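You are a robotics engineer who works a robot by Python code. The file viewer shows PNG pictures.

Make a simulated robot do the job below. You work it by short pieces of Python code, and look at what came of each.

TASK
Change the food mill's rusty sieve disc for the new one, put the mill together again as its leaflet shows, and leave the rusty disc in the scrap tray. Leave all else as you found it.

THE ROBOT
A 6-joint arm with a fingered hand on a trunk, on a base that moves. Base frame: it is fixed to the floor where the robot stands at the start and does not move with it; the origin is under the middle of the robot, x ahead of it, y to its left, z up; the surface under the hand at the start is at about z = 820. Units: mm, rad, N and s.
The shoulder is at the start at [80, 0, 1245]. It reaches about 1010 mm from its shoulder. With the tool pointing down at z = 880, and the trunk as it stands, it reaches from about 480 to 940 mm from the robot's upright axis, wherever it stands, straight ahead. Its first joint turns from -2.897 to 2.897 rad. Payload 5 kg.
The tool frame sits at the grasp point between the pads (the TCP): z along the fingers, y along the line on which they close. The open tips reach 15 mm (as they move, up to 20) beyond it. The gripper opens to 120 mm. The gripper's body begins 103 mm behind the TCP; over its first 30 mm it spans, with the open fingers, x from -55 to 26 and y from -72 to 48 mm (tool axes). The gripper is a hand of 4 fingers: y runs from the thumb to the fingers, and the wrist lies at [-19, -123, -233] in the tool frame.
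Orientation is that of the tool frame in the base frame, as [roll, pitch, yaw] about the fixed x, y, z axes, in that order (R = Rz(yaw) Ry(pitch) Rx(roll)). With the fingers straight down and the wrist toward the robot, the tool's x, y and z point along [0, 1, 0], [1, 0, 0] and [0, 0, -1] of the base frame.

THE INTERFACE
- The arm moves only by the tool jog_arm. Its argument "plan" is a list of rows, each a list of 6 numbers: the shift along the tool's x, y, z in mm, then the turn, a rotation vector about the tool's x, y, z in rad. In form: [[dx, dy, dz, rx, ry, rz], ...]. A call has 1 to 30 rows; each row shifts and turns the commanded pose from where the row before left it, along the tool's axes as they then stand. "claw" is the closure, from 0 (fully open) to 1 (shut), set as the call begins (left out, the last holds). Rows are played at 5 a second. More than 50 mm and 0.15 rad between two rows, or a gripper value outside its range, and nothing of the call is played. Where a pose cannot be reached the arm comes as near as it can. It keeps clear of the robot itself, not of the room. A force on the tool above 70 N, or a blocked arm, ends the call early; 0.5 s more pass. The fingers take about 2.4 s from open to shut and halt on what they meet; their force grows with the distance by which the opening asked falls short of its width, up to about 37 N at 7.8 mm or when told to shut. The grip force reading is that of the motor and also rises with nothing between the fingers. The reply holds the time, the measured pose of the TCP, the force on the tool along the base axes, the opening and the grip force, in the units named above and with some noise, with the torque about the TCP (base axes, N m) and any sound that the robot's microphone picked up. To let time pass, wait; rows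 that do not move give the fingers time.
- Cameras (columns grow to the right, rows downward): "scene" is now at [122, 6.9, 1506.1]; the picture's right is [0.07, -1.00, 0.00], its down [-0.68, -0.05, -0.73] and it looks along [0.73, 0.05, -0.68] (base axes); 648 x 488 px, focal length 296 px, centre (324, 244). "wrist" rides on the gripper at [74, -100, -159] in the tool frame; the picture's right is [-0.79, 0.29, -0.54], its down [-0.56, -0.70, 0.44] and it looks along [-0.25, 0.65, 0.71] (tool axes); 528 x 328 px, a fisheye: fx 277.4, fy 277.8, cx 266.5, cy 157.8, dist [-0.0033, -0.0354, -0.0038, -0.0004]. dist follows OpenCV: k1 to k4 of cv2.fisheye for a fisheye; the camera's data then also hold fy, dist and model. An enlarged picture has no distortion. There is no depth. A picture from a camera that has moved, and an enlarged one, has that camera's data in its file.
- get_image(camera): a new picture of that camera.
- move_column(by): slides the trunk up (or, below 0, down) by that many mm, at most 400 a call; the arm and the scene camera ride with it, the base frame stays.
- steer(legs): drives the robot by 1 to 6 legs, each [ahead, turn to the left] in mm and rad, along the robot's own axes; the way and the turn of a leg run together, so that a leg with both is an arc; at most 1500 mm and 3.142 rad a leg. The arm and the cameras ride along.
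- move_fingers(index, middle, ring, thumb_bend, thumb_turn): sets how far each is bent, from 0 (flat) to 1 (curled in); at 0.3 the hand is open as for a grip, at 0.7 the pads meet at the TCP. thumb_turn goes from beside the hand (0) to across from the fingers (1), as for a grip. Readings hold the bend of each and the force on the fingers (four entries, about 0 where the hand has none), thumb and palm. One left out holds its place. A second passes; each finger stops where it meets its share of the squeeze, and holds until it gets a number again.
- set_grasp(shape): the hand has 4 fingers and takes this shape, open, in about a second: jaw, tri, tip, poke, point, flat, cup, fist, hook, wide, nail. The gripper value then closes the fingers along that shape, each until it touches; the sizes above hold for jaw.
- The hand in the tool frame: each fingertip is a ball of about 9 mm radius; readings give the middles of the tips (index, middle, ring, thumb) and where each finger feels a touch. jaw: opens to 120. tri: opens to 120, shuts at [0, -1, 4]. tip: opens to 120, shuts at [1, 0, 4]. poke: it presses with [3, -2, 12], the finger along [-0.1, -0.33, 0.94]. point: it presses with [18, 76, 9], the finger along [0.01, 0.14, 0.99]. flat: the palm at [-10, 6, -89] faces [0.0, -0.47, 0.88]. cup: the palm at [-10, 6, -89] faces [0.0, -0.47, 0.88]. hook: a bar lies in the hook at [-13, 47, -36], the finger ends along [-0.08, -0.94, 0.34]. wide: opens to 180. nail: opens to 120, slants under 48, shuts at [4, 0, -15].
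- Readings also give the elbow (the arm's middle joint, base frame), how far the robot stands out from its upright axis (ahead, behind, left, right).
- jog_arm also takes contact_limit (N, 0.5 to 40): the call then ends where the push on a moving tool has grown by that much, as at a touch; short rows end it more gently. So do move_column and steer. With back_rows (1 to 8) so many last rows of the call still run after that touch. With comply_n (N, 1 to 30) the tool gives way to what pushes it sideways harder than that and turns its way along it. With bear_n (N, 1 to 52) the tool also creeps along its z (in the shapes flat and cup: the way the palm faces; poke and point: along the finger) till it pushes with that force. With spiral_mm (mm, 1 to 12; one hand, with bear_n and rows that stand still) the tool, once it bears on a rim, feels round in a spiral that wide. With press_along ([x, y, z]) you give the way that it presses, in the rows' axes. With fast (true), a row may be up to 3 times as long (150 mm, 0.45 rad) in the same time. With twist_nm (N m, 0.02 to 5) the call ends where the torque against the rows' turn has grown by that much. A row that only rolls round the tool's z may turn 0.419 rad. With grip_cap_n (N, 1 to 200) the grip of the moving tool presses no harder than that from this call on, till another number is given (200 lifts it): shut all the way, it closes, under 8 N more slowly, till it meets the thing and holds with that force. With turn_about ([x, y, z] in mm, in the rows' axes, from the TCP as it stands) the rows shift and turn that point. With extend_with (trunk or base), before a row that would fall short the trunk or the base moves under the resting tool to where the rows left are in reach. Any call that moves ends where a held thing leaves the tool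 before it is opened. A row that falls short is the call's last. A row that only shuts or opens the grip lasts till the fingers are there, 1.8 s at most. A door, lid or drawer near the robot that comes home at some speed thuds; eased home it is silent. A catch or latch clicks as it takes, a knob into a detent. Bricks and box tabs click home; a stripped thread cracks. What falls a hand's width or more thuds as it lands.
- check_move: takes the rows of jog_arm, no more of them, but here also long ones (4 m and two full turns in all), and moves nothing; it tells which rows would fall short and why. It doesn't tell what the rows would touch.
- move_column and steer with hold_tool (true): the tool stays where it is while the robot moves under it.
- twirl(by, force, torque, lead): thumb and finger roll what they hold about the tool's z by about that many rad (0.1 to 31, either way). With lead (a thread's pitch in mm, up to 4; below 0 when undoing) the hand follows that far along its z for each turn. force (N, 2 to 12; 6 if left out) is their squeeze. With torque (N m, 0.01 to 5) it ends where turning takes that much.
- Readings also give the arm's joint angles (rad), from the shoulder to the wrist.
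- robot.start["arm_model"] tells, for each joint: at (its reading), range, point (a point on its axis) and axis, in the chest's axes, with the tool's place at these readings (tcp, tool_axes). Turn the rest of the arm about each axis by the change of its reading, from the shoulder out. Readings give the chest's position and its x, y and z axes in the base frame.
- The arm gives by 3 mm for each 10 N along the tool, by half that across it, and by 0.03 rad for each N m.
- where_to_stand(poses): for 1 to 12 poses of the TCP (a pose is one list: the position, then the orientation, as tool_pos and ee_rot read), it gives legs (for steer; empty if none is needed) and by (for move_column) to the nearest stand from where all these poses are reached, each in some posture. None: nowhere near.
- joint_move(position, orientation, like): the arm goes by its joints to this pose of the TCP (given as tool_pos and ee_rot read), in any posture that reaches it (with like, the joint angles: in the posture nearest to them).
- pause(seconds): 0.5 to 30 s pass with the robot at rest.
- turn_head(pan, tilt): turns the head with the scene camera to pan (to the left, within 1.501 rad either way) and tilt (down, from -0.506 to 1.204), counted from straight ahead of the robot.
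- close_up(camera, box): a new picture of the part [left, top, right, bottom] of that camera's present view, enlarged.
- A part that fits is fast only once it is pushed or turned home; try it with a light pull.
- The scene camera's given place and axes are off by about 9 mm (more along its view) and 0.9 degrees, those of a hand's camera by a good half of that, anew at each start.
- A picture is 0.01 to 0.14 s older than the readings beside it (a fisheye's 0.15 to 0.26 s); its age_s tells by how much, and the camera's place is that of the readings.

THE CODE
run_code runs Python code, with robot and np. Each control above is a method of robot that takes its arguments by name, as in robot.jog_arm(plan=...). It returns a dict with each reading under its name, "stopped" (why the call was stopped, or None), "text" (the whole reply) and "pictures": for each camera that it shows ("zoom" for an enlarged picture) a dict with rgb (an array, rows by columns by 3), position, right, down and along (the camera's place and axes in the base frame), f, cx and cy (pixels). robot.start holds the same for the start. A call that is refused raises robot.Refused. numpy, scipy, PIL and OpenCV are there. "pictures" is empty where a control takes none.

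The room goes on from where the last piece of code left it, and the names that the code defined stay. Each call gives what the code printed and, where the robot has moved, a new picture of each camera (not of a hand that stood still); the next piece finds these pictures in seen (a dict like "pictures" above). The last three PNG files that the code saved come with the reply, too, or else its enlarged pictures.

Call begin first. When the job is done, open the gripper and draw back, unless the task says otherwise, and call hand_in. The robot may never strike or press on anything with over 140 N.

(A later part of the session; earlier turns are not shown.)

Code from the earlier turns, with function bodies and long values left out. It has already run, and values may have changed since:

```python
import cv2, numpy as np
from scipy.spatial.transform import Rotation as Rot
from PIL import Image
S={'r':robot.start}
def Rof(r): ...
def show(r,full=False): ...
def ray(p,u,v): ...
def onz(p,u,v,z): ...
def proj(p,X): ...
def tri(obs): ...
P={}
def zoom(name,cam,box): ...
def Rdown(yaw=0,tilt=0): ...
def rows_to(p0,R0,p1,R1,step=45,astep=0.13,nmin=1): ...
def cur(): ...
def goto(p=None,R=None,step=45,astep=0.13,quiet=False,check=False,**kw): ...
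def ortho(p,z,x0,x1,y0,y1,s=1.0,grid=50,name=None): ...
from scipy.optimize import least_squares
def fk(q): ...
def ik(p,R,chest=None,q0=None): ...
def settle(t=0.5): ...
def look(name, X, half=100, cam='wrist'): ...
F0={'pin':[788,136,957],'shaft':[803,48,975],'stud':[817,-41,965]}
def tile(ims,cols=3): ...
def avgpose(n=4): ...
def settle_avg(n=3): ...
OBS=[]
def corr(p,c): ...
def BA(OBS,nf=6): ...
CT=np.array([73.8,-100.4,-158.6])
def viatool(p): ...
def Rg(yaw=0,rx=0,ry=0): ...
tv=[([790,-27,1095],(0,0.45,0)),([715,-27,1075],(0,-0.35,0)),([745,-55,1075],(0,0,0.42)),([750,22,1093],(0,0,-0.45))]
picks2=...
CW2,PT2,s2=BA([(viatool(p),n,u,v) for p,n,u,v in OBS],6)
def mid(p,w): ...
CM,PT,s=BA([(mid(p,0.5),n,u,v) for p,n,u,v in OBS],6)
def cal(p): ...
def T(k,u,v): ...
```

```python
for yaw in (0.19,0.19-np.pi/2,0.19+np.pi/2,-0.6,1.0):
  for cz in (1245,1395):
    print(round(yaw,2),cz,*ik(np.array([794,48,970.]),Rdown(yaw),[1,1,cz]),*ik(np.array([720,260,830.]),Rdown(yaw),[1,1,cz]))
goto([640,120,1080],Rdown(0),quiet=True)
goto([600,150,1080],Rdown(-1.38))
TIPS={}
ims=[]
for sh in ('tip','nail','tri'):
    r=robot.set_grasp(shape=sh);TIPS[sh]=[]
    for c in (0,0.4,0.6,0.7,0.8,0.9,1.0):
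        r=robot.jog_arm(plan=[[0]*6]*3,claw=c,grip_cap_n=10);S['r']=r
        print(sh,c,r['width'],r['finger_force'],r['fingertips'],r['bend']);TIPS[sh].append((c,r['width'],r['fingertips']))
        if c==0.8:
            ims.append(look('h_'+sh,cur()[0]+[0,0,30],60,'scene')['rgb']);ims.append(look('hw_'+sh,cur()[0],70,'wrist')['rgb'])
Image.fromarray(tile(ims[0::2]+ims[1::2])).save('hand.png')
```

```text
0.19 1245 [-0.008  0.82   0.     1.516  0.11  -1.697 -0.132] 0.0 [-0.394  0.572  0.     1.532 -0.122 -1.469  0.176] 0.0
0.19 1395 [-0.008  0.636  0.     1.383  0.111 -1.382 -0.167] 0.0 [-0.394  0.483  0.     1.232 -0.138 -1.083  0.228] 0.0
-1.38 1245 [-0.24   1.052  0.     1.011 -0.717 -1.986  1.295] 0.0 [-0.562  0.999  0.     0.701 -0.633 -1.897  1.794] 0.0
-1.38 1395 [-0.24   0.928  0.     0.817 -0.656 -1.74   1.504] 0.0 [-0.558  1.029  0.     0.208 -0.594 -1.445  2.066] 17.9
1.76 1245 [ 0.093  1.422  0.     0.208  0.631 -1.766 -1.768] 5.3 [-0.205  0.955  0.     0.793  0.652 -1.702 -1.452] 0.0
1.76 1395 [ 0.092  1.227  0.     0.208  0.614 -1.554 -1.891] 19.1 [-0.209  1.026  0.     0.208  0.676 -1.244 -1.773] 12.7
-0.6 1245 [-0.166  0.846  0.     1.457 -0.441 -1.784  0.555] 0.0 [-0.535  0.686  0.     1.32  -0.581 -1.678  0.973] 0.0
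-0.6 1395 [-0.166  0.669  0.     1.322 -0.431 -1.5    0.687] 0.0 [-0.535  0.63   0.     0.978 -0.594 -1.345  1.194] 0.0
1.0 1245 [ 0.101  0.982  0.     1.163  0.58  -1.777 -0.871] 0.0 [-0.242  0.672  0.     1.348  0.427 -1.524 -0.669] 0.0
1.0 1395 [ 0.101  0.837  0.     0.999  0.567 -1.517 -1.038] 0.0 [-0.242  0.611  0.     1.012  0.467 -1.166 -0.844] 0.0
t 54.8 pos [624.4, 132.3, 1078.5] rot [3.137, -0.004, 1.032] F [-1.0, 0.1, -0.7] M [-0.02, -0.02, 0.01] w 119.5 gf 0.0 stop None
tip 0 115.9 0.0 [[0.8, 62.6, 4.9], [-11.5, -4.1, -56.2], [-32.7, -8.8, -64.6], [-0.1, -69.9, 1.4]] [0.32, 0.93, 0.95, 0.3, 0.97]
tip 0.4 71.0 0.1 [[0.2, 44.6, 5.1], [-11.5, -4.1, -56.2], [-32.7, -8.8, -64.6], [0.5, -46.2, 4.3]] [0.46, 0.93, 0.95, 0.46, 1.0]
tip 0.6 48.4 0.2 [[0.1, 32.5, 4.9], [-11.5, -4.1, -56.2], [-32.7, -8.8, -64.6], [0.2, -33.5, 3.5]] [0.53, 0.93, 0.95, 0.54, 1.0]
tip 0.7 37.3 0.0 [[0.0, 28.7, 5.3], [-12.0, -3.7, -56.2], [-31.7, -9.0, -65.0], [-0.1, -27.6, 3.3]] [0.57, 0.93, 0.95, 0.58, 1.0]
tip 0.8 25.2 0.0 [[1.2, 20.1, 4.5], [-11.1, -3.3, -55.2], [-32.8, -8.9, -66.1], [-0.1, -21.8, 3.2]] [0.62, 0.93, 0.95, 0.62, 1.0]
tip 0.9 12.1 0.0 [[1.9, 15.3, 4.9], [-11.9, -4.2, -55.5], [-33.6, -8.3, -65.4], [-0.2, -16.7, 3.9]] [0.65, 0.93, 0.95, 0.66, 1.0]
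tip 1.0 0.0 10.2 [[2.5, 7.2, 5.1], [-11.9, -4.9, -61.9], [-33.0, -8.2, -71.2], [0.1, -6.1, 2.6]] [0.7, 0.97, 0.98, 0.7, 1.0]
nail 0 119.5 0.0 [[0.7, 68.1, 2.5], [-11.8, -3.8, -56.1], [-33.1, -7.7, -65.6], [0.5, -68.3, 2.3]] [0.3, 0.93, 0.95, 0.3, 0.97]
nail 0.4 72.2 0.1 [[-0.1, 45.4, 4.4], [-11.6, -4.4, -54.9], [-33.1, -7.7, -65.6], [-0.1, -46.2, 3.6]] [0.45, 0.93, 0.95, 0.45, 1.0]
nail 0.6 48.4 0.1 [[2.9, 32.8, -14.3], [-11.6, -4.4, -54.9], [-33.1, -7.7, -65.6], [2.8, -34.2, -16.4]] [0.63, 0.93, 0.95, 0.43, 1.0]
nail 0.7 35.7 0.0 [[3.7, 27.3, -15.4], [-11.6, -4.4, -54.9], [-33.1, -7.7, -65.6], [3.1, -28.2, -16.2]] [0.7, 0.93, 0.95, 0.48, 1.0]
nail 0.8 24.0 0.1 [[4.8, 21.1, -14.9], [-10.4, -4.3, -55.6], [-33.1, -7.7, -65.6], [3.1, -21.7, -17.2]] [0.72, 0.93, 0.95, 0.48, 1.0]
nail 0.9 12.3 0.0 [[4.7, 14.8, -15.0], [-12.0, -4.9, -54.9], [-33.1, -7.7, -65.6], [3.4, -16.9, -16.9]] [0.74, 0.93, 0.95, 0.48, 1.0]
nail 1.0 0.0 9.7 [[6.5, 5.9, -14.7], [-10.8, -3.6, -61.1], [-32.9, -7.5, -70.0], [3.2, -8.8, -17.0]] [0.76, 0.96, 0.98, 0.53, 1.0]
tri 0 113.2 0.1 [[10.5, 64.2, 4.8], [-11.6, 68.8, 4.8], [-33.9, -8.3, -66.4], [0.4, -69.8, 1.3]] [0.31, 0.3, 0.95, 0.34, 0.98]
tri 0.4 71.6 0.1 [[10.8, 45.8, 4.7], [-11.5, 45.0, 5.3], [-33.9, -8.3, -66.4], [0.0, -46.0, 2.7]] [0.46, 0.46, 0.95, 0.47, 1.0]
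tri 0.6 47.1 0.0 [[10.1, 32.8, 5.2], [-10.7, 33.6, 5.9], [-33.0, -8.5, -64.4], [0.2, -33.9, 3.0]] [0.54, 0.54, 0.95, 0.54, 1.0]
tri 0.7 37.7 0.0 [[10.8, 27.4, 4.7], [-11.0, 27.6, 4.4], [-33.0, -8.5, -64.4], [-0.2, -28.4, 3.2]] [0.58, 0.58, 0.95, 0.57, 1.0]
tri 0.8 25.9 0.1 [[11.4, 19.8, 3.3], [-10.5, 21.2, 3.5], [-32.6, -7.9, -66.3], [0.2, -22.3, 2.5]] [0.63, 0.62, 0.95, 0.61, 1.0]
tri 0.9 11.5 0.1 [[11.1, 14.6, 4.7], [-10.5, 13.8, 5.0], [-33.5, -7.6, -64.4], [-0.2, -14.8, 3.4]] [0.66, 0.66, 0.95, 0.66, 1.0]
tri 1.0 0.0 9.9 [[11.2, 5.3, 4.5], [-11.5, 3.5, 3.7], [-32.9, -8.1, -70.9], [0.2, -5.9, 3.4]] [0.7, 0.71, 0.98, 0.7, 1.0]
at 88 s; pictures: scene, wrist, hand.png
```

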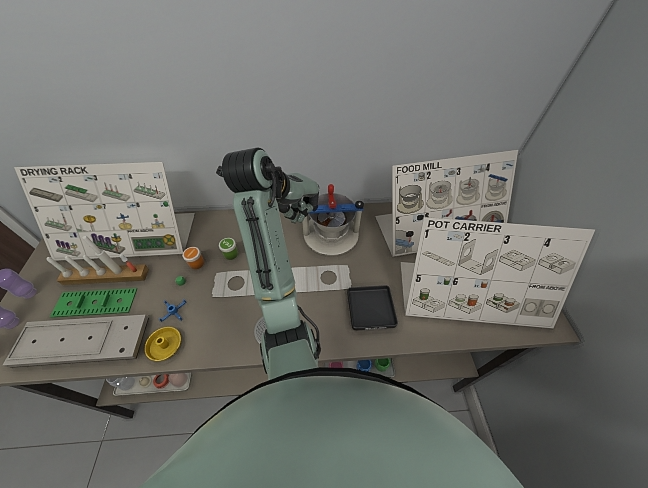

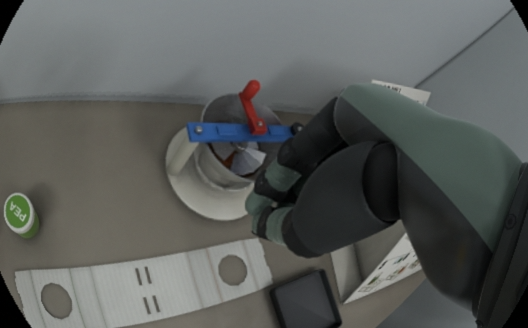

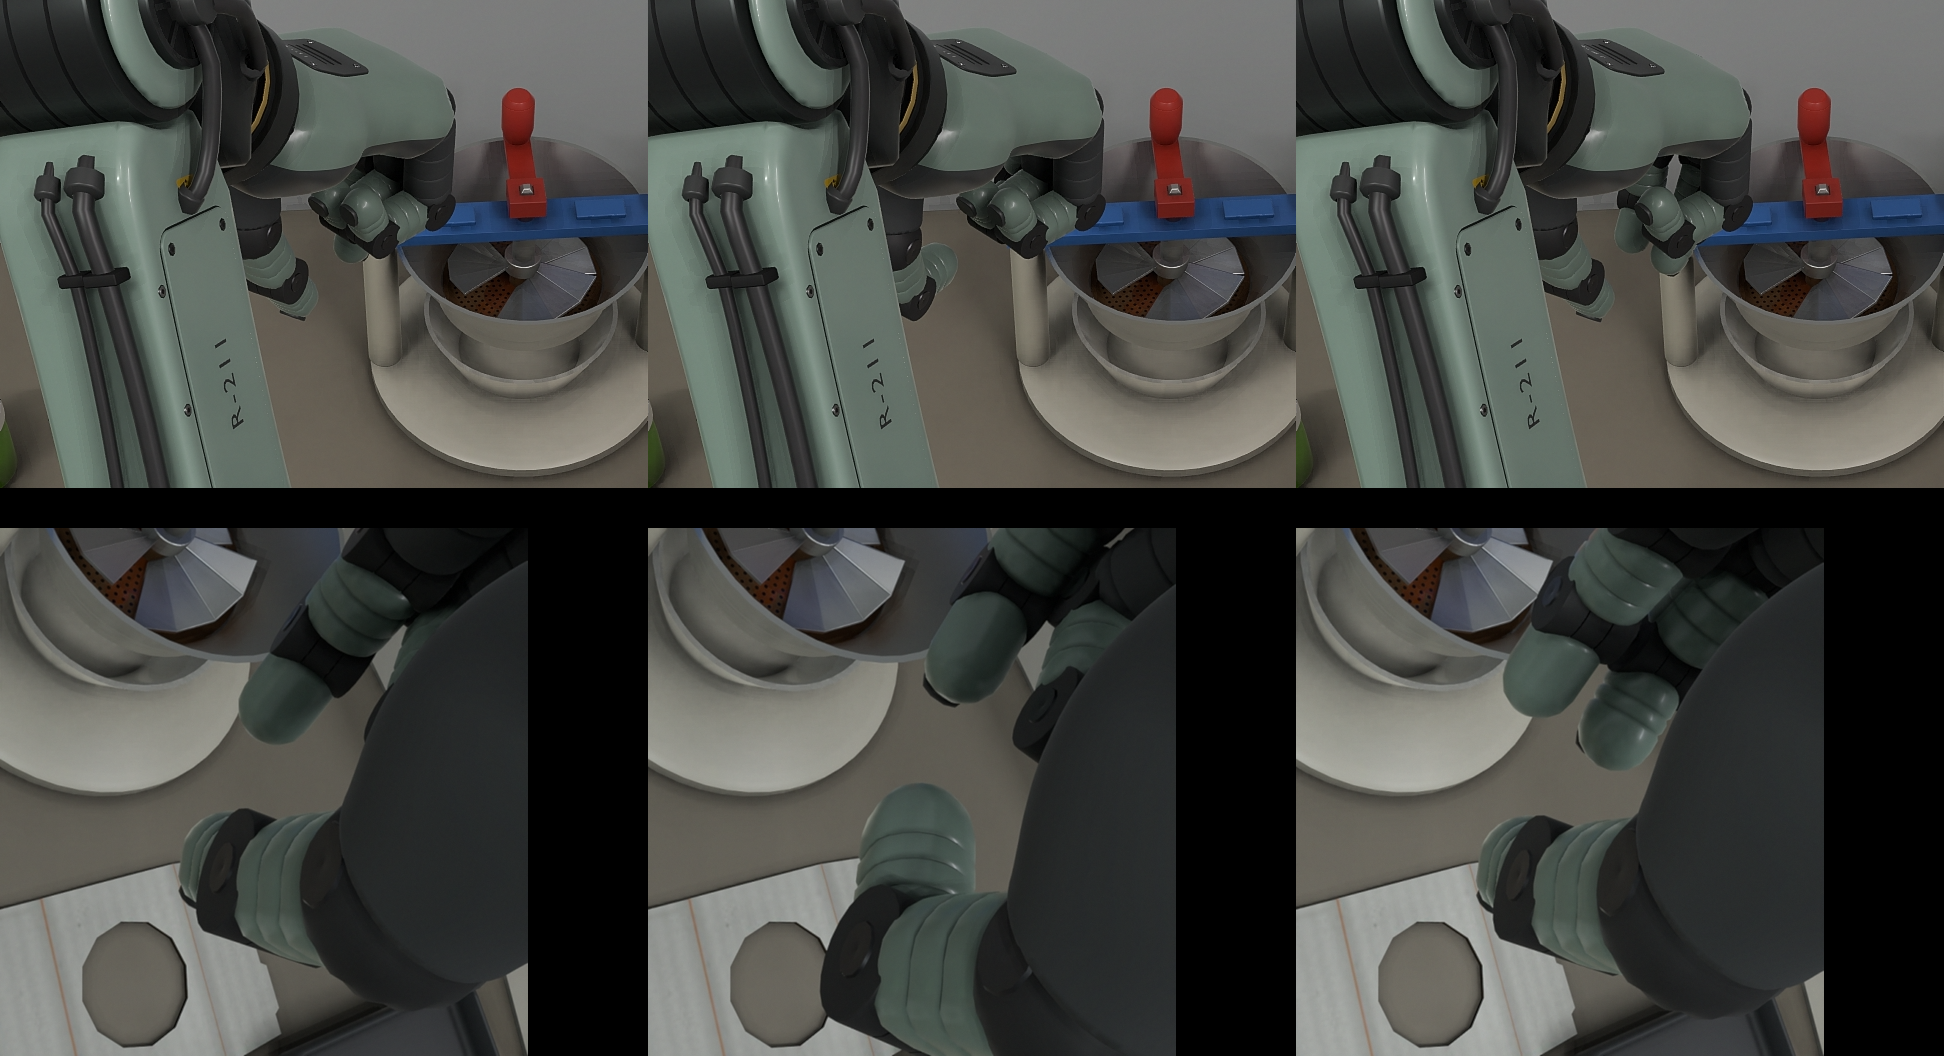

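```python
print(S['r']['joint angles'])
def goto(p=None,R=None,step=45,astep=0.13,quiet=False,fine=0,**kw):
    p0,R0=cur()
    p=p0 if p is None else np.array(p,float);R=R0 if R is None else R
    q,e=ik(p,R)
    if e>1.0: raise Exception('out of reach %s %s'%(q,e))
    for it in range(1+fine):
        p0,R0=cur()
        if it and np.linalg.norm(p-p0)<0.5 and Rot.from_matrix(R0.T@R).magnitude()<0.004: break
        rows=rows_to(p0,R0,p,R,step,astep)
        if fine: rows+=[[0]*6]
        for i in range(0,len(rows),30):
            r=robot.jog_arm(plan=rows[i:i+30],**kw);S['r']=r
            if r['stopped']: break
        if r['stopped']: break
    p0,R0=cur();e=np.linalg.norm(p-p0);ea=Rot.from_matrix(R0.T@R).magnitude()
    if not quiet or r['stopped']: show(r)
    if not r['stopped'] and (e>6 or ea>0.03): print('SHORT',e,ea);print(r['text']);raise Exception('fell short')
    return r
print('leaflet foot',tri([T(0,1378,381),T(3,1178,752),T(6,1550,131)]))
for a in [T(0,60,0),T(0,527,228),T(7,0,662),T(7,1583,930),T(2,500,10),T(2,500,520)]: print('back edge',onz(*a,820))
def circ(c,r,n=90):
    t=np.linspace(0,2*np.pi,n);return np.stack([c[0]+r*np.cos(t),c[1]+r*np.sin(t),np.full(n,c[2])],1)
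def draw(p,curves,im=None,col=(0,255,0),s=1):
    im=np.ascontiguousarray(p['rgb']).copy() if im is None else im
    for c in curves:
        c=np.atleast_2d(c);uv=proj(p,c)*s
        if len(c)==1: cv2.drawMarker(im,tuple(int(round(x)) for x in uv[0]),col,cv2.MARKER_CROSS,12,1)
        else: cv2.polylines(im,[np.round(uv*16).astype(np.int32)],False,col,1,cv2.LINE_AA,4)
    return im
MC=(PT['pin']+PT['stud'])[:2]/2;print(MC)
def fitcirc(obs,x0):
    def f(x): return [np.linalg.norm(onz(p,u,v,x[2])[:2]-x[:2])-x[3] for p,u,v in obs]
    s=least_squares(f,x0);return s.x,np.abs(s.fun).max()
c0=cal(P['c0'])
print('rim outer',fitcirc([T(0,470,293),T(0,620,2),T(0,288,510),T(2,30,318),T(2,400,460),T(3,369,690),T(4,305,470),T(4,1278,100),T(6,308,510),T(6,1257,100),T(8,820,63),T(8,303,500),T(9,1050,880),T(9,1237,640),(c0,270,424),(c0,118,255),(c0,270,120)],[793,48,940,78]))
print('base top',fitcirc([T(3,214,890),T(3,300,640),(c0,52,340),(c0,200,477),(c0,100,440),(c0,290,450),T(9,60,890)],[793,48,826,100]))
goto([660,120,1060],Rdown(0.19))
```

```text
[-0.393, 0.508, 0.0, 2.004, -0.564, -2.012, 0.552]
leaflet foot (array([ 899.221, -110.384,  822.217]), [0.7, 0.5, 0.9])
back edge [900.787 283.78  820.   ]
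back edge [922.845 164.86  820.   ]
back edge [905.152 271.881 820.   ]
back edge [ 986.801 -183.033  820.   ]
back edge [884.605 374.928 820.   ]
back edge [915.839 199.357 820.   ]
[793.284  48.217]
rim outer (array([792.988,  47.837, 944.561,  79.421]), np.float64(2.6990516502178252))
base top (array([793.424,  49.259, 841.093,  98.182]), np.float64(1.1276356638702083))
t 89.8 pos [661.2, 120.3, 1059.8] rot [3.14, 0.006, 1.759] F [0.7, -0.6, 0.1] M [-0.03, -0.03, 0.02] w 0.0 gf 10.1 stop None
at 90 s; pictures: scene, wrist
```

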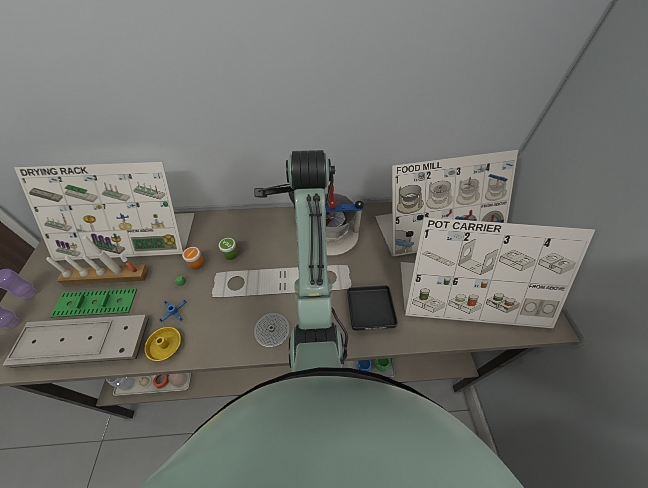

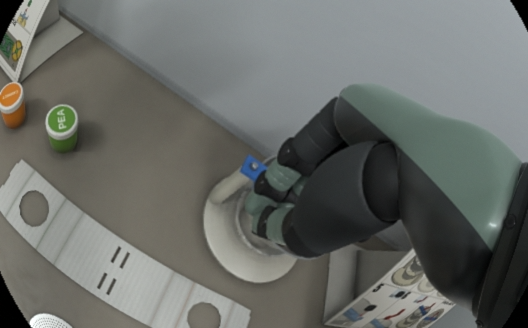

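```python
r=show(robot.set_grasp(shape='tri'))
def snap(name,X,half=30,cam='wrist',wait=0.5):
    if wait: settle(wait)
    z=look(name,X,half,cam);z['tp'],z['tR']=cur()
    if cam=='wrist': P[name]=cal(z)
    return P[name]
D0=np.array([432,192,826.])
goto([560,120,1000],Rdown(0.19),quiet=True)
ims=[]
for k,(yaw,Tt) in enumerate([(0.19,(70,-20,100)),(-0.6,(70,10,90)),(0.9,(75,-30,90))]):
    R=Rdown(yaw);p=D0-R@np.array(Tt);print(p,*ik(p,R))
    goto(p,R);z=snap('d%d'%k,D0,60,wait=0.8);ims.append(z['rgb'])
    z=snap('dh%d'%k,D0+[0,0,4],22,wait=0);ims.append(z['rgb'])
Image.fromarray(tile(ims[0::2]+ims[1::2])).save('disc.png')
```

```text
t 90.7 pos [660.9, 120.2, 1059.8] rot [3.14, 0.006, 1.757] F [-1.1, 0.4, 0.1] M [0.01, -0.02, 0.0] w 114.7 gf 0.2 stop None
[464.86  127.037 926.   ] [-0.305 -0.126  0.     2.336 -0.069 -1.568  0.092] 0.0
t 92.9 pos [463.8, 124.5, 927.0] rot [3.141, -0.002, 1.762] F [-0.3, 0.4, -0.8] M [0.0, -0.04, 0.04] w 115.2 gf 0.1 stop None
[384.222 139.873 916.   ] [-0.791 -0.168  0.     2.344 -0.689 -1.946  1.054] 0.0
t 95.5 pos [384.8, 142.7, 914.5] rot [3.137, -0.001, 0.974] F [-0.1, 0.3, -0.1] M [0.01, 0.01, -0.02] w 115.2 gf 0.2 stop None
[509.398 168.879 916.   ] [-0.163  0.074  0.     2.087  0.418 -1.645 -0.594] 0.0
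t 99.1 pos [510.0, 166.8, 916.7] rot [3.139, -0.001, 2.47] F [-0.5, 0.1, -0.5] M [0.01, -0.01, -0.01] w 115.2 gf 0.0 stop None
at 100 s; pictures: scene, wrist, disc.png
```

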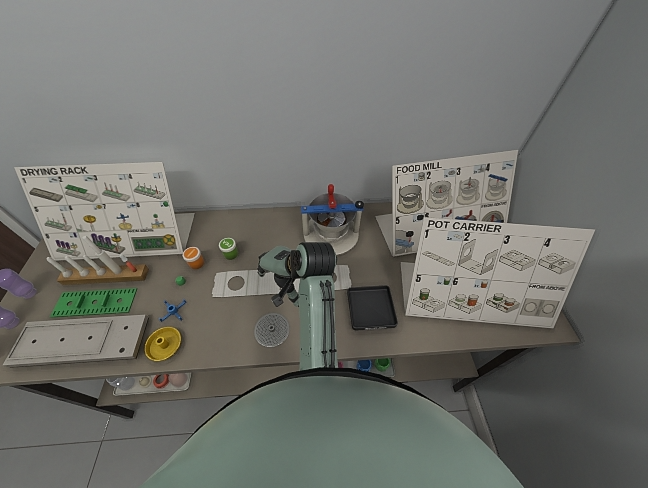

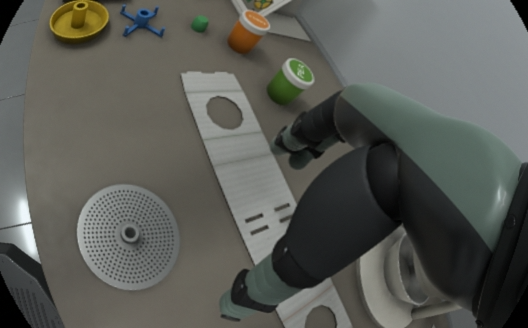

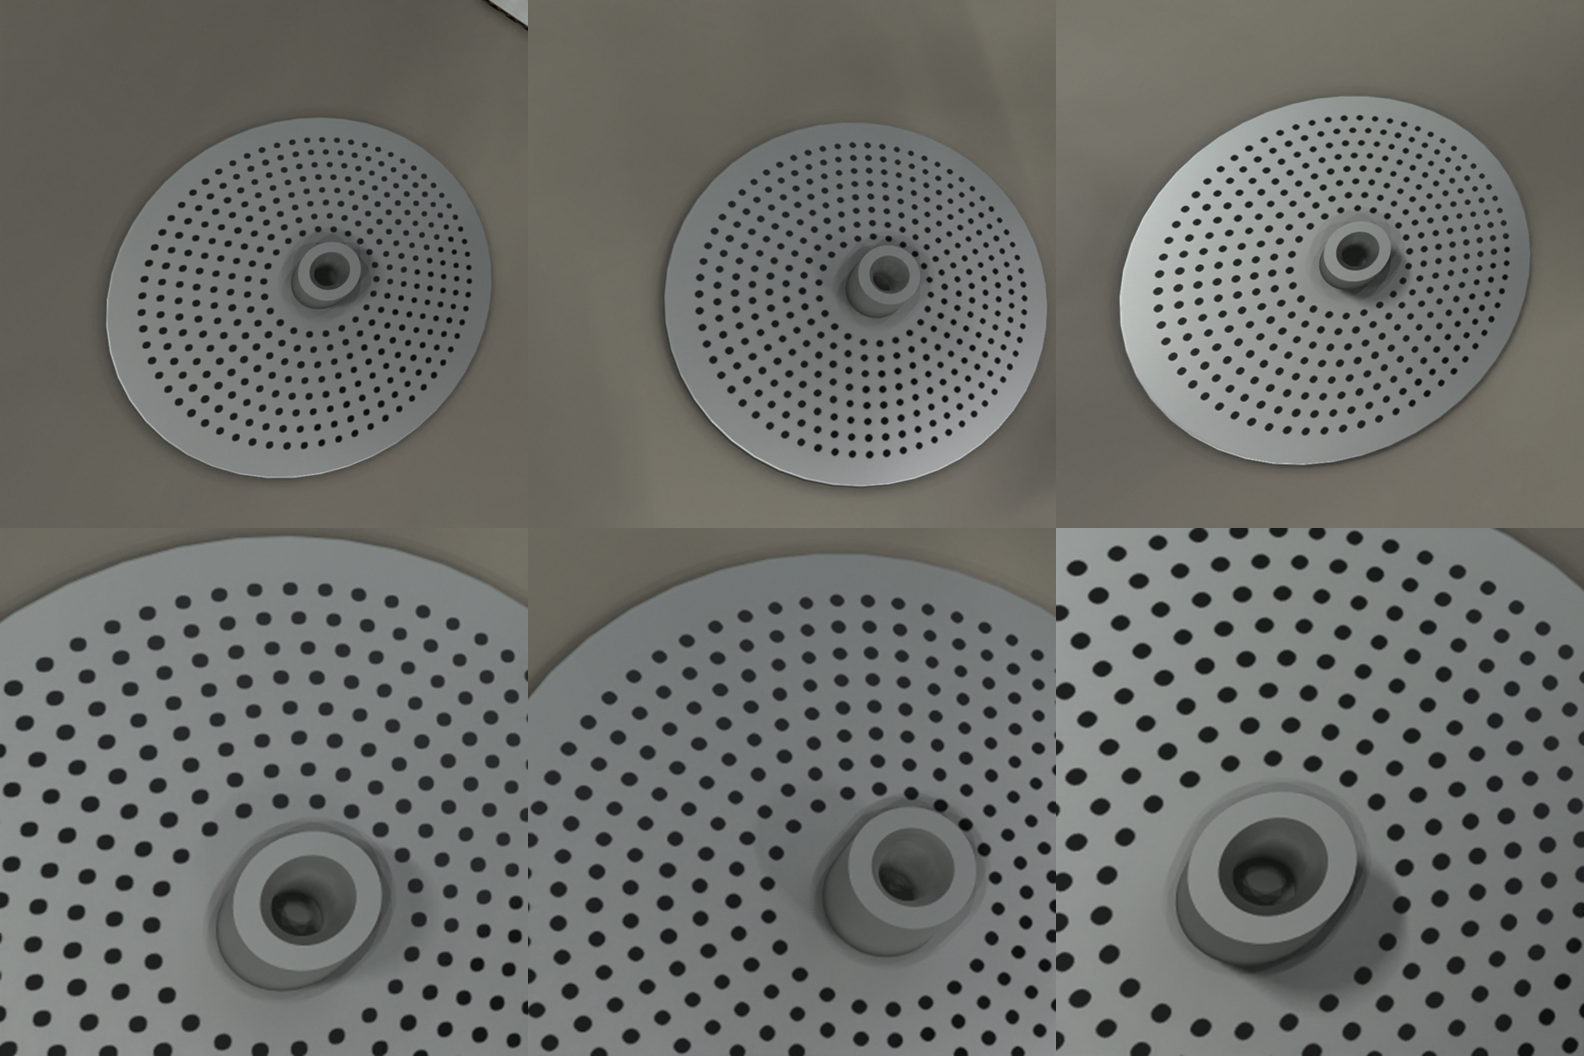

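```python
HUB,e=tri([(P['dh0'],308,900-528),(P['dh1'],912-528,867-528),(P['dh2'],1273-1056,867-528)]);print(HUB,e)
print('outer',fitcirc([(P['d0'],107,320),(P['d0'],492,275),(P['d0'],320,117),(P['d0'],280,478),(P['d1'],665-528,297),(P['d1'],1047-528,305),(P['d1'],850-528,122),(P['d1'],860-528,486),(P['d2'],1120-1056,305),(P['d2'],1530-1056,250),(P['d2'],1355-1056,96),(P['d2'],1300-1056,464)],[432,192,822,48]))
for u,v in [(233,905),(382,893),(313,831),(302,970),(260,903),(356,896)]: print(np.linalg.norm(onz(P['dh0'],u,v-528,HUB[2])-HUB))
```

```text
[421.144 182.69  832.8  ] [0.4, 0.1, 0.3]
outer (array([421.19 , 182.635, 821.133,  50.411]), np.float64(0.4838869360373721))
7.760402215011804
8.457712562167353
7.843176807444419
8.307103081819449
4.917711337817527
5.5407739216501435
at 100 s; pictures: none, as the robot has not moved
```

```python
YB=0.19
BLK=np.mean([PT[n] for n in ('kBL','kBR','kFL','kFR')],0);print(BLK)
goto([540,150,1040],Rdown(0.5),quiet=True)
r=show(robot.set_grasp(shape='tip'))
goto([BLK[0],BLK[1],1045],Rdown(YB),claw=0.62,quiet=True)
goto([BLK[0],BLK[1],1030],Rdown(YB-np.pi/2),fine=1)
z=snap('k0',BLK+[0,0,10],55)
Image.fromarray(draw(z,[PT[n] for n in ('kBL','kBR','kFL','kFR','shaft','pin','stud')])).save('a.png')
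print(S['r']['fingertips'],S['r']['joint angles'])
```

```text
[794.478  48.039 972.671]
t 101.9 pos [540.1, 150.1, 1036.8] rot [-3.14, -0.001, 2.071] F [0.6, 0.1, 0.4] M [-0.03, 0.0, 0.0] w 113.4 gf 0.1 stop None
t 108.9 pos [794.3, 47.0, 1029.9] rot [3.141, 0.001, 0.197] F [0.2, 0.3, 0.4] M [-0.02, -0.04, -0.02] w 46.2 gf 0.1 stop None
[[0.6, 32.5, 4.8], [-9.9, -4.3, -55.6], [-32.8, -8.0, -64.8], [-0.7, -34.0, 3.5]] [-0.241, 0.963, 0.0, 0.923, -0.675, -1.848, 1.41]
at 109 s; pictures: scene, wrist, a.png
```

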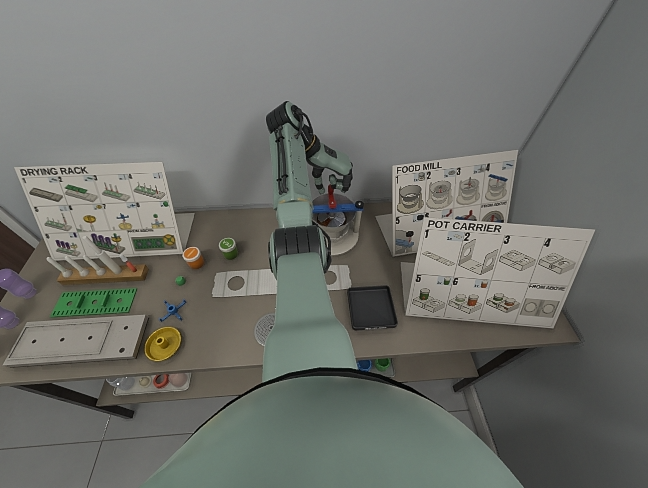

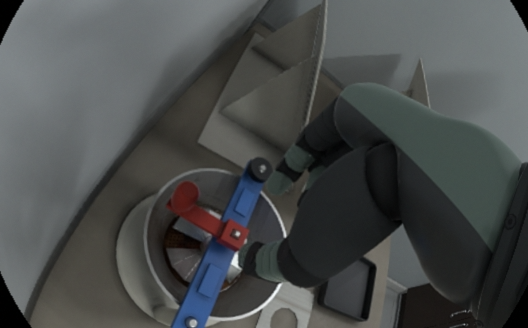

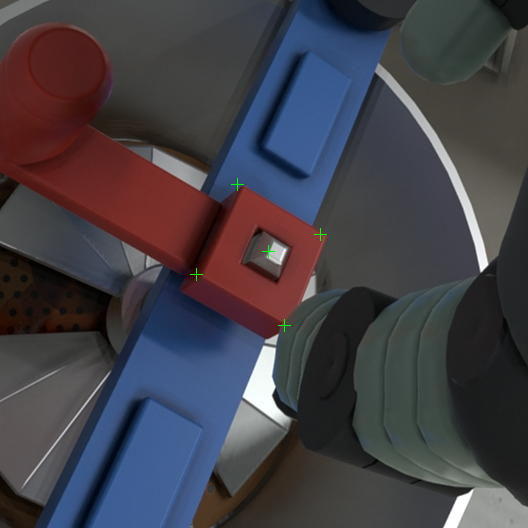

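```python
RC=Rdown(YB-np.pi/2)
goto([BLK[0]-0.8,BLK[1],990],RC,quiet=True,step=20)
goto([BLK[0]-0.8,BLK[1],975.3],RC,step=8,contact_limit=5,fine=1)
z=snap('k1',BLK,45);z2=snap('k1s',BLK,40,'scene',wait=0)
Image.fromarray(tile([z['rgb'],z2['rgb']],2)).save('a.png');show(S['r'])
```

```text
t 112.0 pos [794.5, 47.3, 975.8] rot [3.139, 0.0, 0.195] F [0.5, -0.5, 0.2] M [0.02, -0.02, 0.0] w 46.2 gf 0.1 stop None
t 112.5 pos [794.6, 47.3, 975.8] rot [3.139, 0.0, 0.195] F [-0.1, 0.0, -0.5] M [0.02, 0.0, -0.01] w 46.2 gf 0.1 stop None
at 113 s; pictures: scene, wrist, a.png
```

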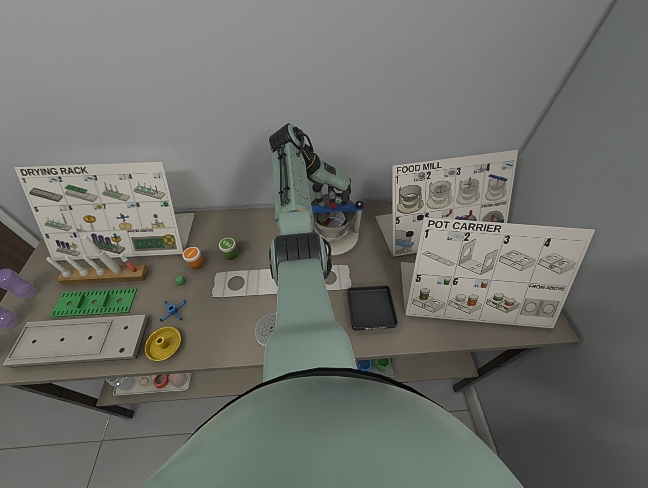

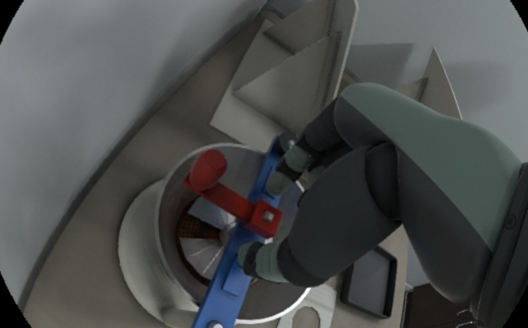

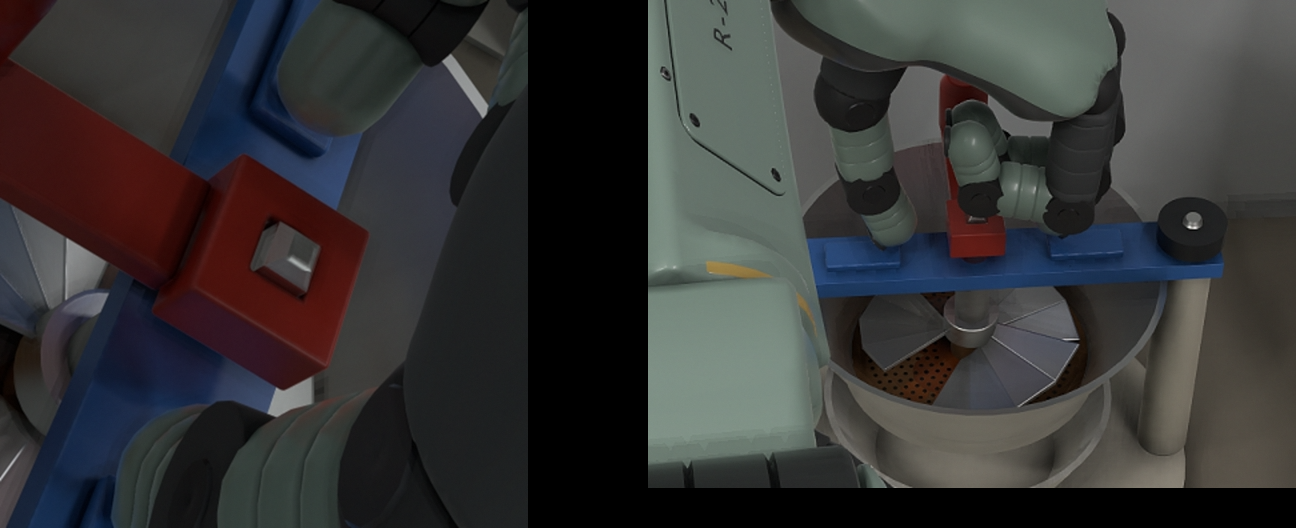

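```python
def grip(c,cap=None,n=4,full=False,**kw):
    if cap is not None: kw['grip_cap_n']=cap
    r=robot.jog_arm(plan=[[0]*6]*n,claw=c,**kw);show(r,full)
    print('tips',r['fingertips'],'ff',r['finger forces'])
    return r
def jog(d,n=1,rot=(0,0,0),still=0,quiet=False,**kw):
    # d: total shift in base axes; rot: total turn in tool axes
    R=cur()[1];row=list(R.T@np.array(d,float)/n)+list(np.array(rot,float)/n)
    r=robot.jog_arm(plan=[[float(x) for x in row]]*n+[[0]*6]*still,**kw);S['r']=r
    if not quiet or r['stopped']: show(r)
    return r
def both(name,X,hw=45,hs=40,wait=0.5,save='a.png'):
    z=snap(name,X,hw,wait=wait);z2=snap(name+'s',X,hs,'scene',wait=0)
    if save: Image.fromarray(tile([z['rgb'],z2['rgb']],2)).save(save)
    return z,z2
r=grip(1.0,15,full=True)
both('k2',BLK);show(S['r'])
```

```text
t 114.8 pos [794.7, 47.3, 975.8] rot [3.139, 0.0, 0.195] F [0.3, 0.3, 0.3] M [-0.01, 0.02, -0.04] w 16.4 gf 15.3 stop None
clock: 114.8
tool_pos: [794.7, 47.3, 975.8]
ee_rot: [3.139, 0.0, 0.195]
force: [0.3, 0.3, 0.3]
mean force: [-0.05, -0.07, 0.03]
moment: [-0.01, 0.02, -0.04]
width: 16.4
finger_force: 15.3
shape: tip
bend: [0.64, 0.98, 1.0, 0.64, 1.0]
finger forces: [13.6, 0.1, 0.0, 0.1, 13.7, 0.1]
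fingertips: [[1.7, 16.3, 5.5], [-10.2, -3.9, -65.5], [-32.9, -6.7, -73.7], [-0.2, -19.0, 3.1]]
touch: [[1.6, 9.9, 5.7], -, -, [-0.5, -11.8, 3.4]]
joint angles: [-0.241, 0.932, 0.0, 0.829, -0.658, -1.749, 1.492]
elbow: [420.6, 82.5, 1182.4]
joints allow a turn about the tool's z of: [0.175, -2.793]
trunk travel left (down, up): [-674.0, 166.0]
robot x, y, heading: [0.0, -1.3, 0.001]
stands out: [861.0, 296.0, 338.0, 338.0]
chest position: [0.9, 0.1, 1395.1]
chest axes: [[1.0, 0.0, -0.0001], [0.0, 1.0, -0.0001], [0.0001, 0.0001, 1.0]]
head pan, tilt: [0.099, 0.902]
tips [[1.7, 16.3, 5.5], [-10.2, -3.9, -65.5], [-32.9, -6.7, -73.7], [-0.2, -19.0, 3.1]] ff [13.6, 0.1, 0.0, 0.1, 13.7, 0.1]
t 115.3 pos [794.6, 47.3, 975.8] rot [3.139, 0.0, 0.195] F [-0.4, -1.0, -0.8] M [-0.01, 0.02, 0.0] w 16.2 gf 15.6 stop None
at 115 s; pictures: scene, wrist, a.png
```

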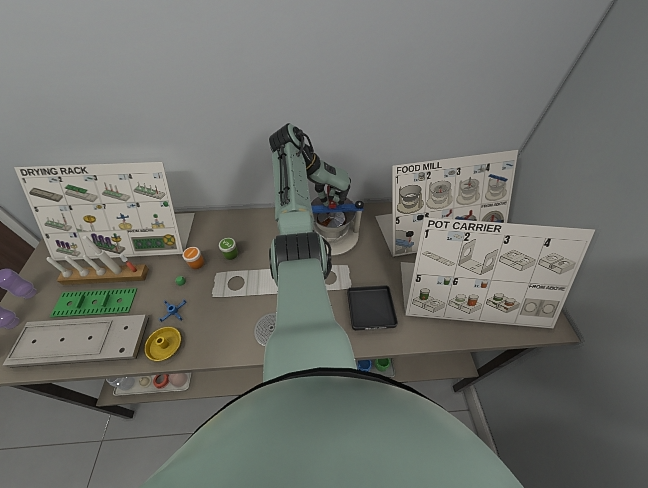

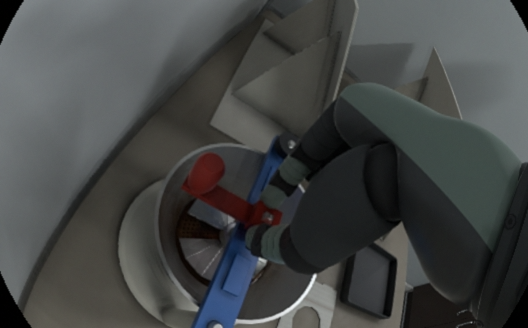

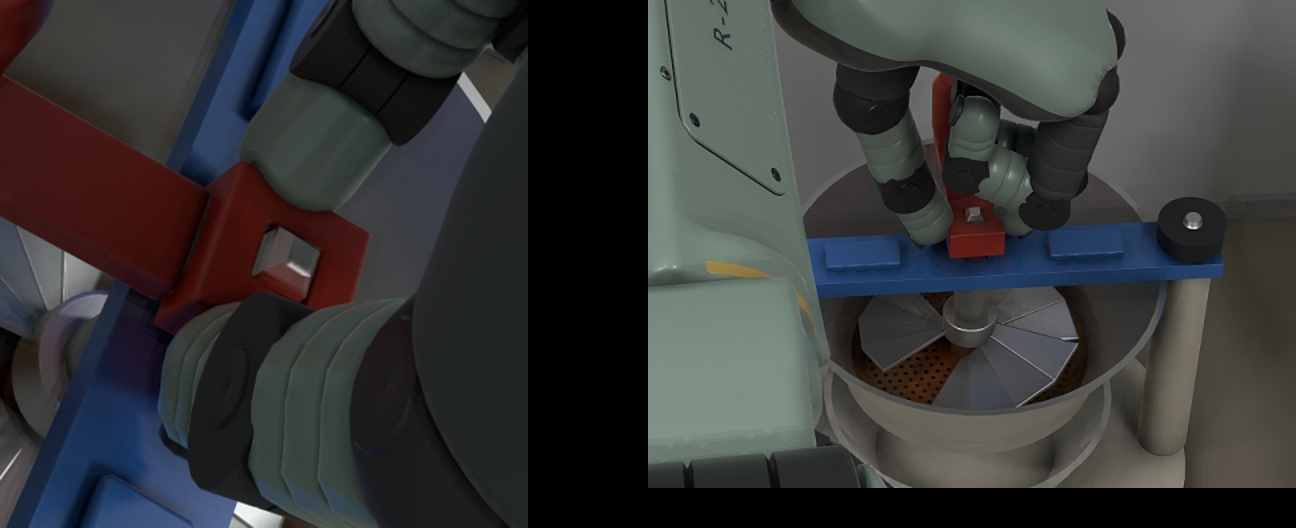

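```python
REC={'crank_grip':cur()}
r=jog([0,0,8],4,still=2,contact_limit=8);print(r.get('mean force'))
r=jog([0,0,20],5,still=2,contact_limit=8);print(r.get('mean force'),r['touch'])
both('k3',cur()[0]-[0,0,12],55);show(S['r'])
```

```text
t 116.7 pos [794.8, 47.8, 983.7] rot [3.139, 0.0, 0.195] F [0.3, 0.6, 0.3] M [-0.01, 0.01, 0.03] w 16.2 gf 15.5 stop None
[0.3, 0.03, -0.66]
t 118.3 pos [792.9, 48.0, 1003.7] rot [3.139, 0.0, 0.195] F [-0.8, -0.3, -0.4] M [-0.02, 0.01, 0.02] w 16.3 gf 15.1 stop None
[0.16, 0.21, -0.1] [[1.5, 10.6, 5.3], None, None, [1.1, -11.2, 2.6]]
t 118.8 pos [792.9, 48.0, 1003.7] rot [3.139, 0.0, 0.195] F [0.0, 0.7, 1.0] M [0.01, -0.03, -0.01] w 16.3 gf 15.3 stop None
at 119 s; pictures: scene, wrist, a.png
```

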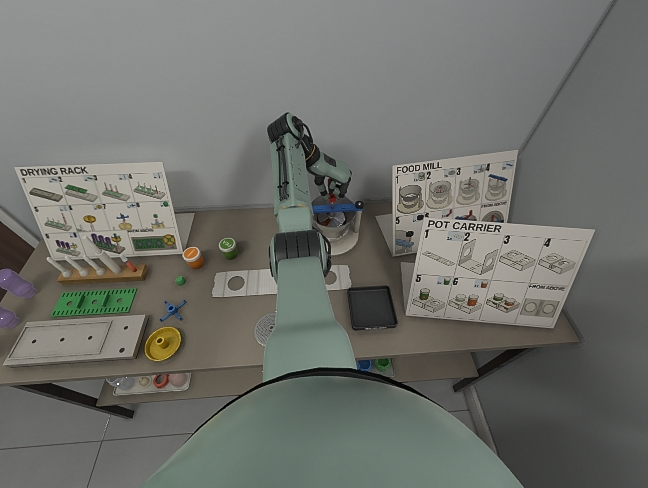

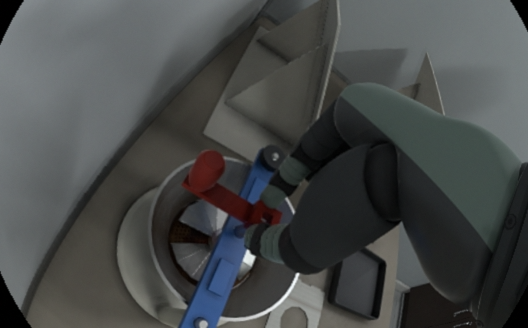

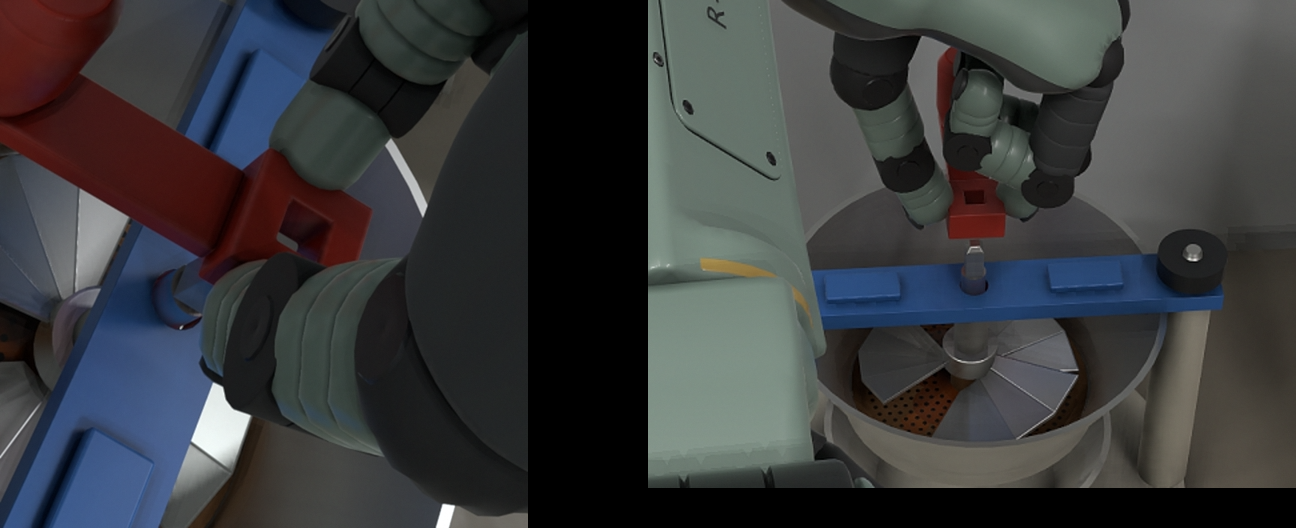

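```python
R0=Rdown(YB)
goto([790,60,1025],RC,quiet=True,step=20)
goto([740,110,1025],R0,quiet=True,step=20,astep=0.1)
goto([450,300,960],R0,quiet=True,step=30)
goto([450,300,850],R0,step=25,fine=1)
both('k4',cur()[0],70,50)
```

```text
t 128.5 pos [449.8, 300.6, 849.8] rot [3.141, -0.006, 1.765] F [0.5, 0.4, 0.1] M [0.01, 0.0, 0.02] w 16.6 gf 14.6 stop None
at 129 s; pictures: scene, wrist, a.png
```

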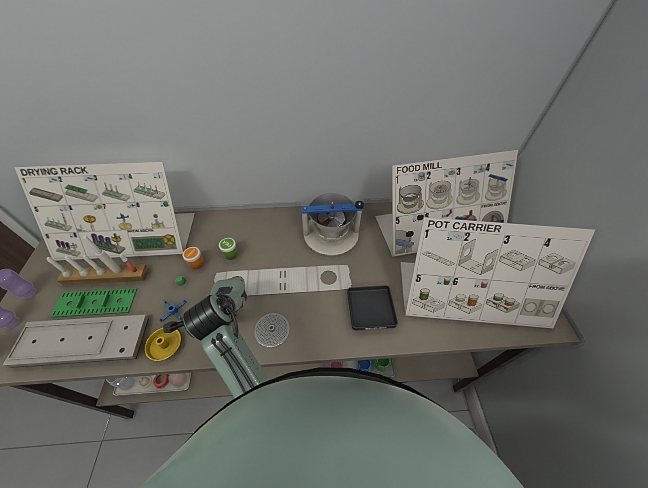

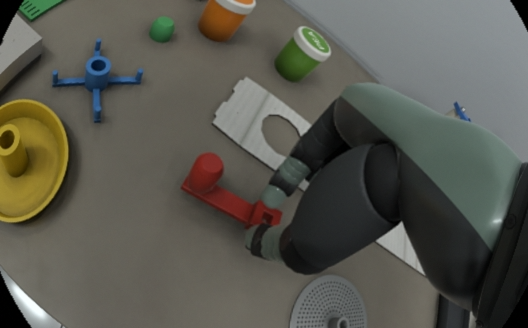

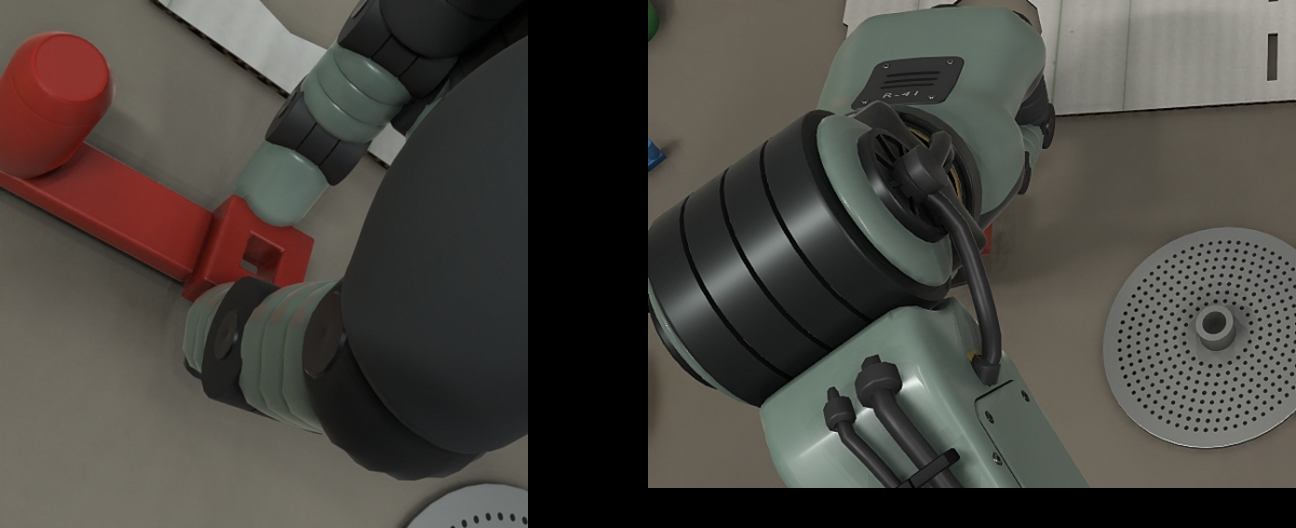

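```python
r=jog([0,0,-10],3)
r=jog([0,0,-12],12,contact_limit=2.5)
r=settle(0.6);show(r);print(r['mean force'],r['touch'],r['fingertips'])
both('k5',cur()[0],70,50)
```

```text
t 129.9 pos [448.9, 302.7, 840.6] rot [3.141, -0.006, 1.765] F [0.5, -0.1, -0.3] M [-0.01, -0.03, 0.03] w 16.6 gf 15.2 stop None
t 131.7 pos [448.8, 301.9, 835.7] rot [3.139, -0.006, 1.765] F [0.0, -0.5, 0.6] M [0.0, -0.02, 0.0] w 17.0 gf 14.8 stop stopped in row 7: the force on the tool changed by as much as was asked; the commanded pose now lies on the row's line, as far along as the tool got
t 132.3 pos [448.9, 301.9, 835.7] rot [3.141, -0.006, 1.765] F [0.0, -0.9, 0.6] M [0.02, 0.0, 0.06] w 17.0 gf 15.0 stop None
[-0.03, 0.34, 0.67] [[2.5, 10.2, 5.3], None, None, [0.7, -12.4, 3.7]] [[1.7, 16.3, 5.5], [-11.4, -2.0, -69.3], [-34.2, -5.2, -77.9], [-0.1, -18.7, 2.7]]
at 133 s; pictures: scene, wrist, a.png
```

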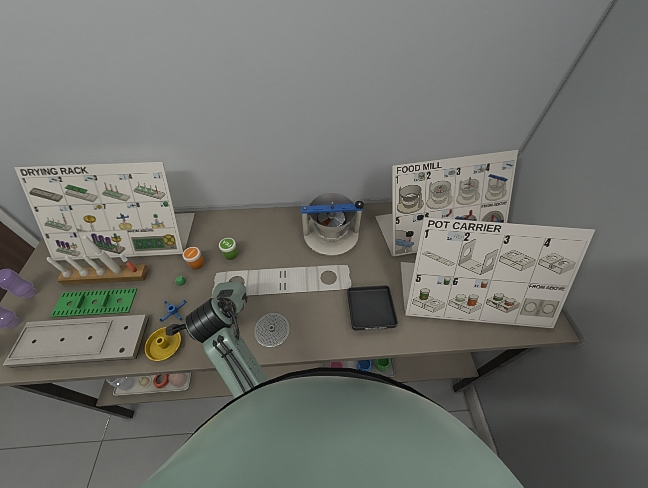

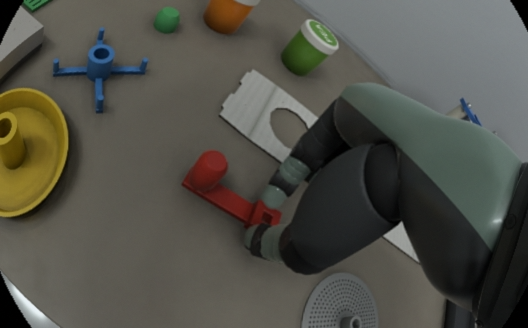

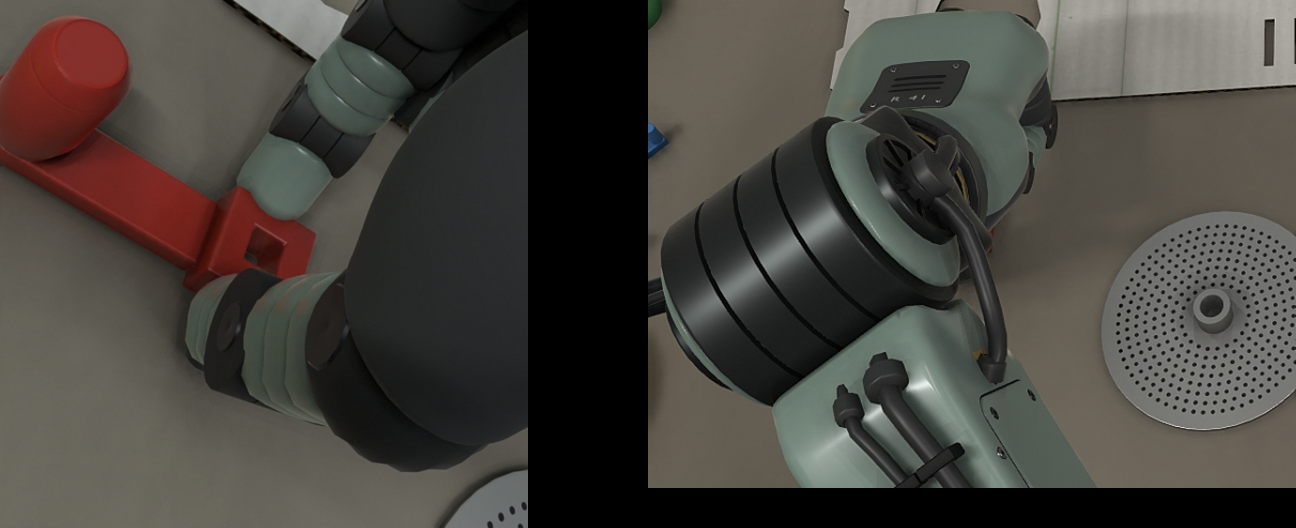

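```python
REC['crank_park']=cur()
r=grip(0.68,n=4);print(r['touch'],r['mean force'])
z1=snap('k6',cur()[0],70)
r=jog([0,0,60],4)
z2=snap('k7',REC['crank_park'][0]+[0,25,-5],70)
Image.fromarray(tile([z1['rgb'],z2['rgb']],2)).save('a.png')
```

```text
t 134.9 pos [449.1, 302.1, 835.9] rot [3.139, -0.006, 1.765] F [-0.1, 0.1, 1.2] M [0.02, -0.07, 0.02] w 37.4 gf 0.0 stop None
tips [[-0.4, 29.6, 4.8], [-12.0, -4.0, -55.6], [-32.9, -8.9, -65.0], [0.3, -29.0, 4.0]] ff [1.1, 0.2, 0.0, 0.1, 0.0, 0.1]
[[3.8, 31.1, 16.3], None, None, None] [-0.26, -0.03, 0.64]
t 136.7 pos [450.0, 303.3, 894.7] rot [3.141, -0.006, 1.765] F [0.9, 0.1, 0.4] M [0.01, 0.01, -0.03] w 39.3 gf 0.0 stop None
at 137 s; pictures: scene, wrist, a.png
```

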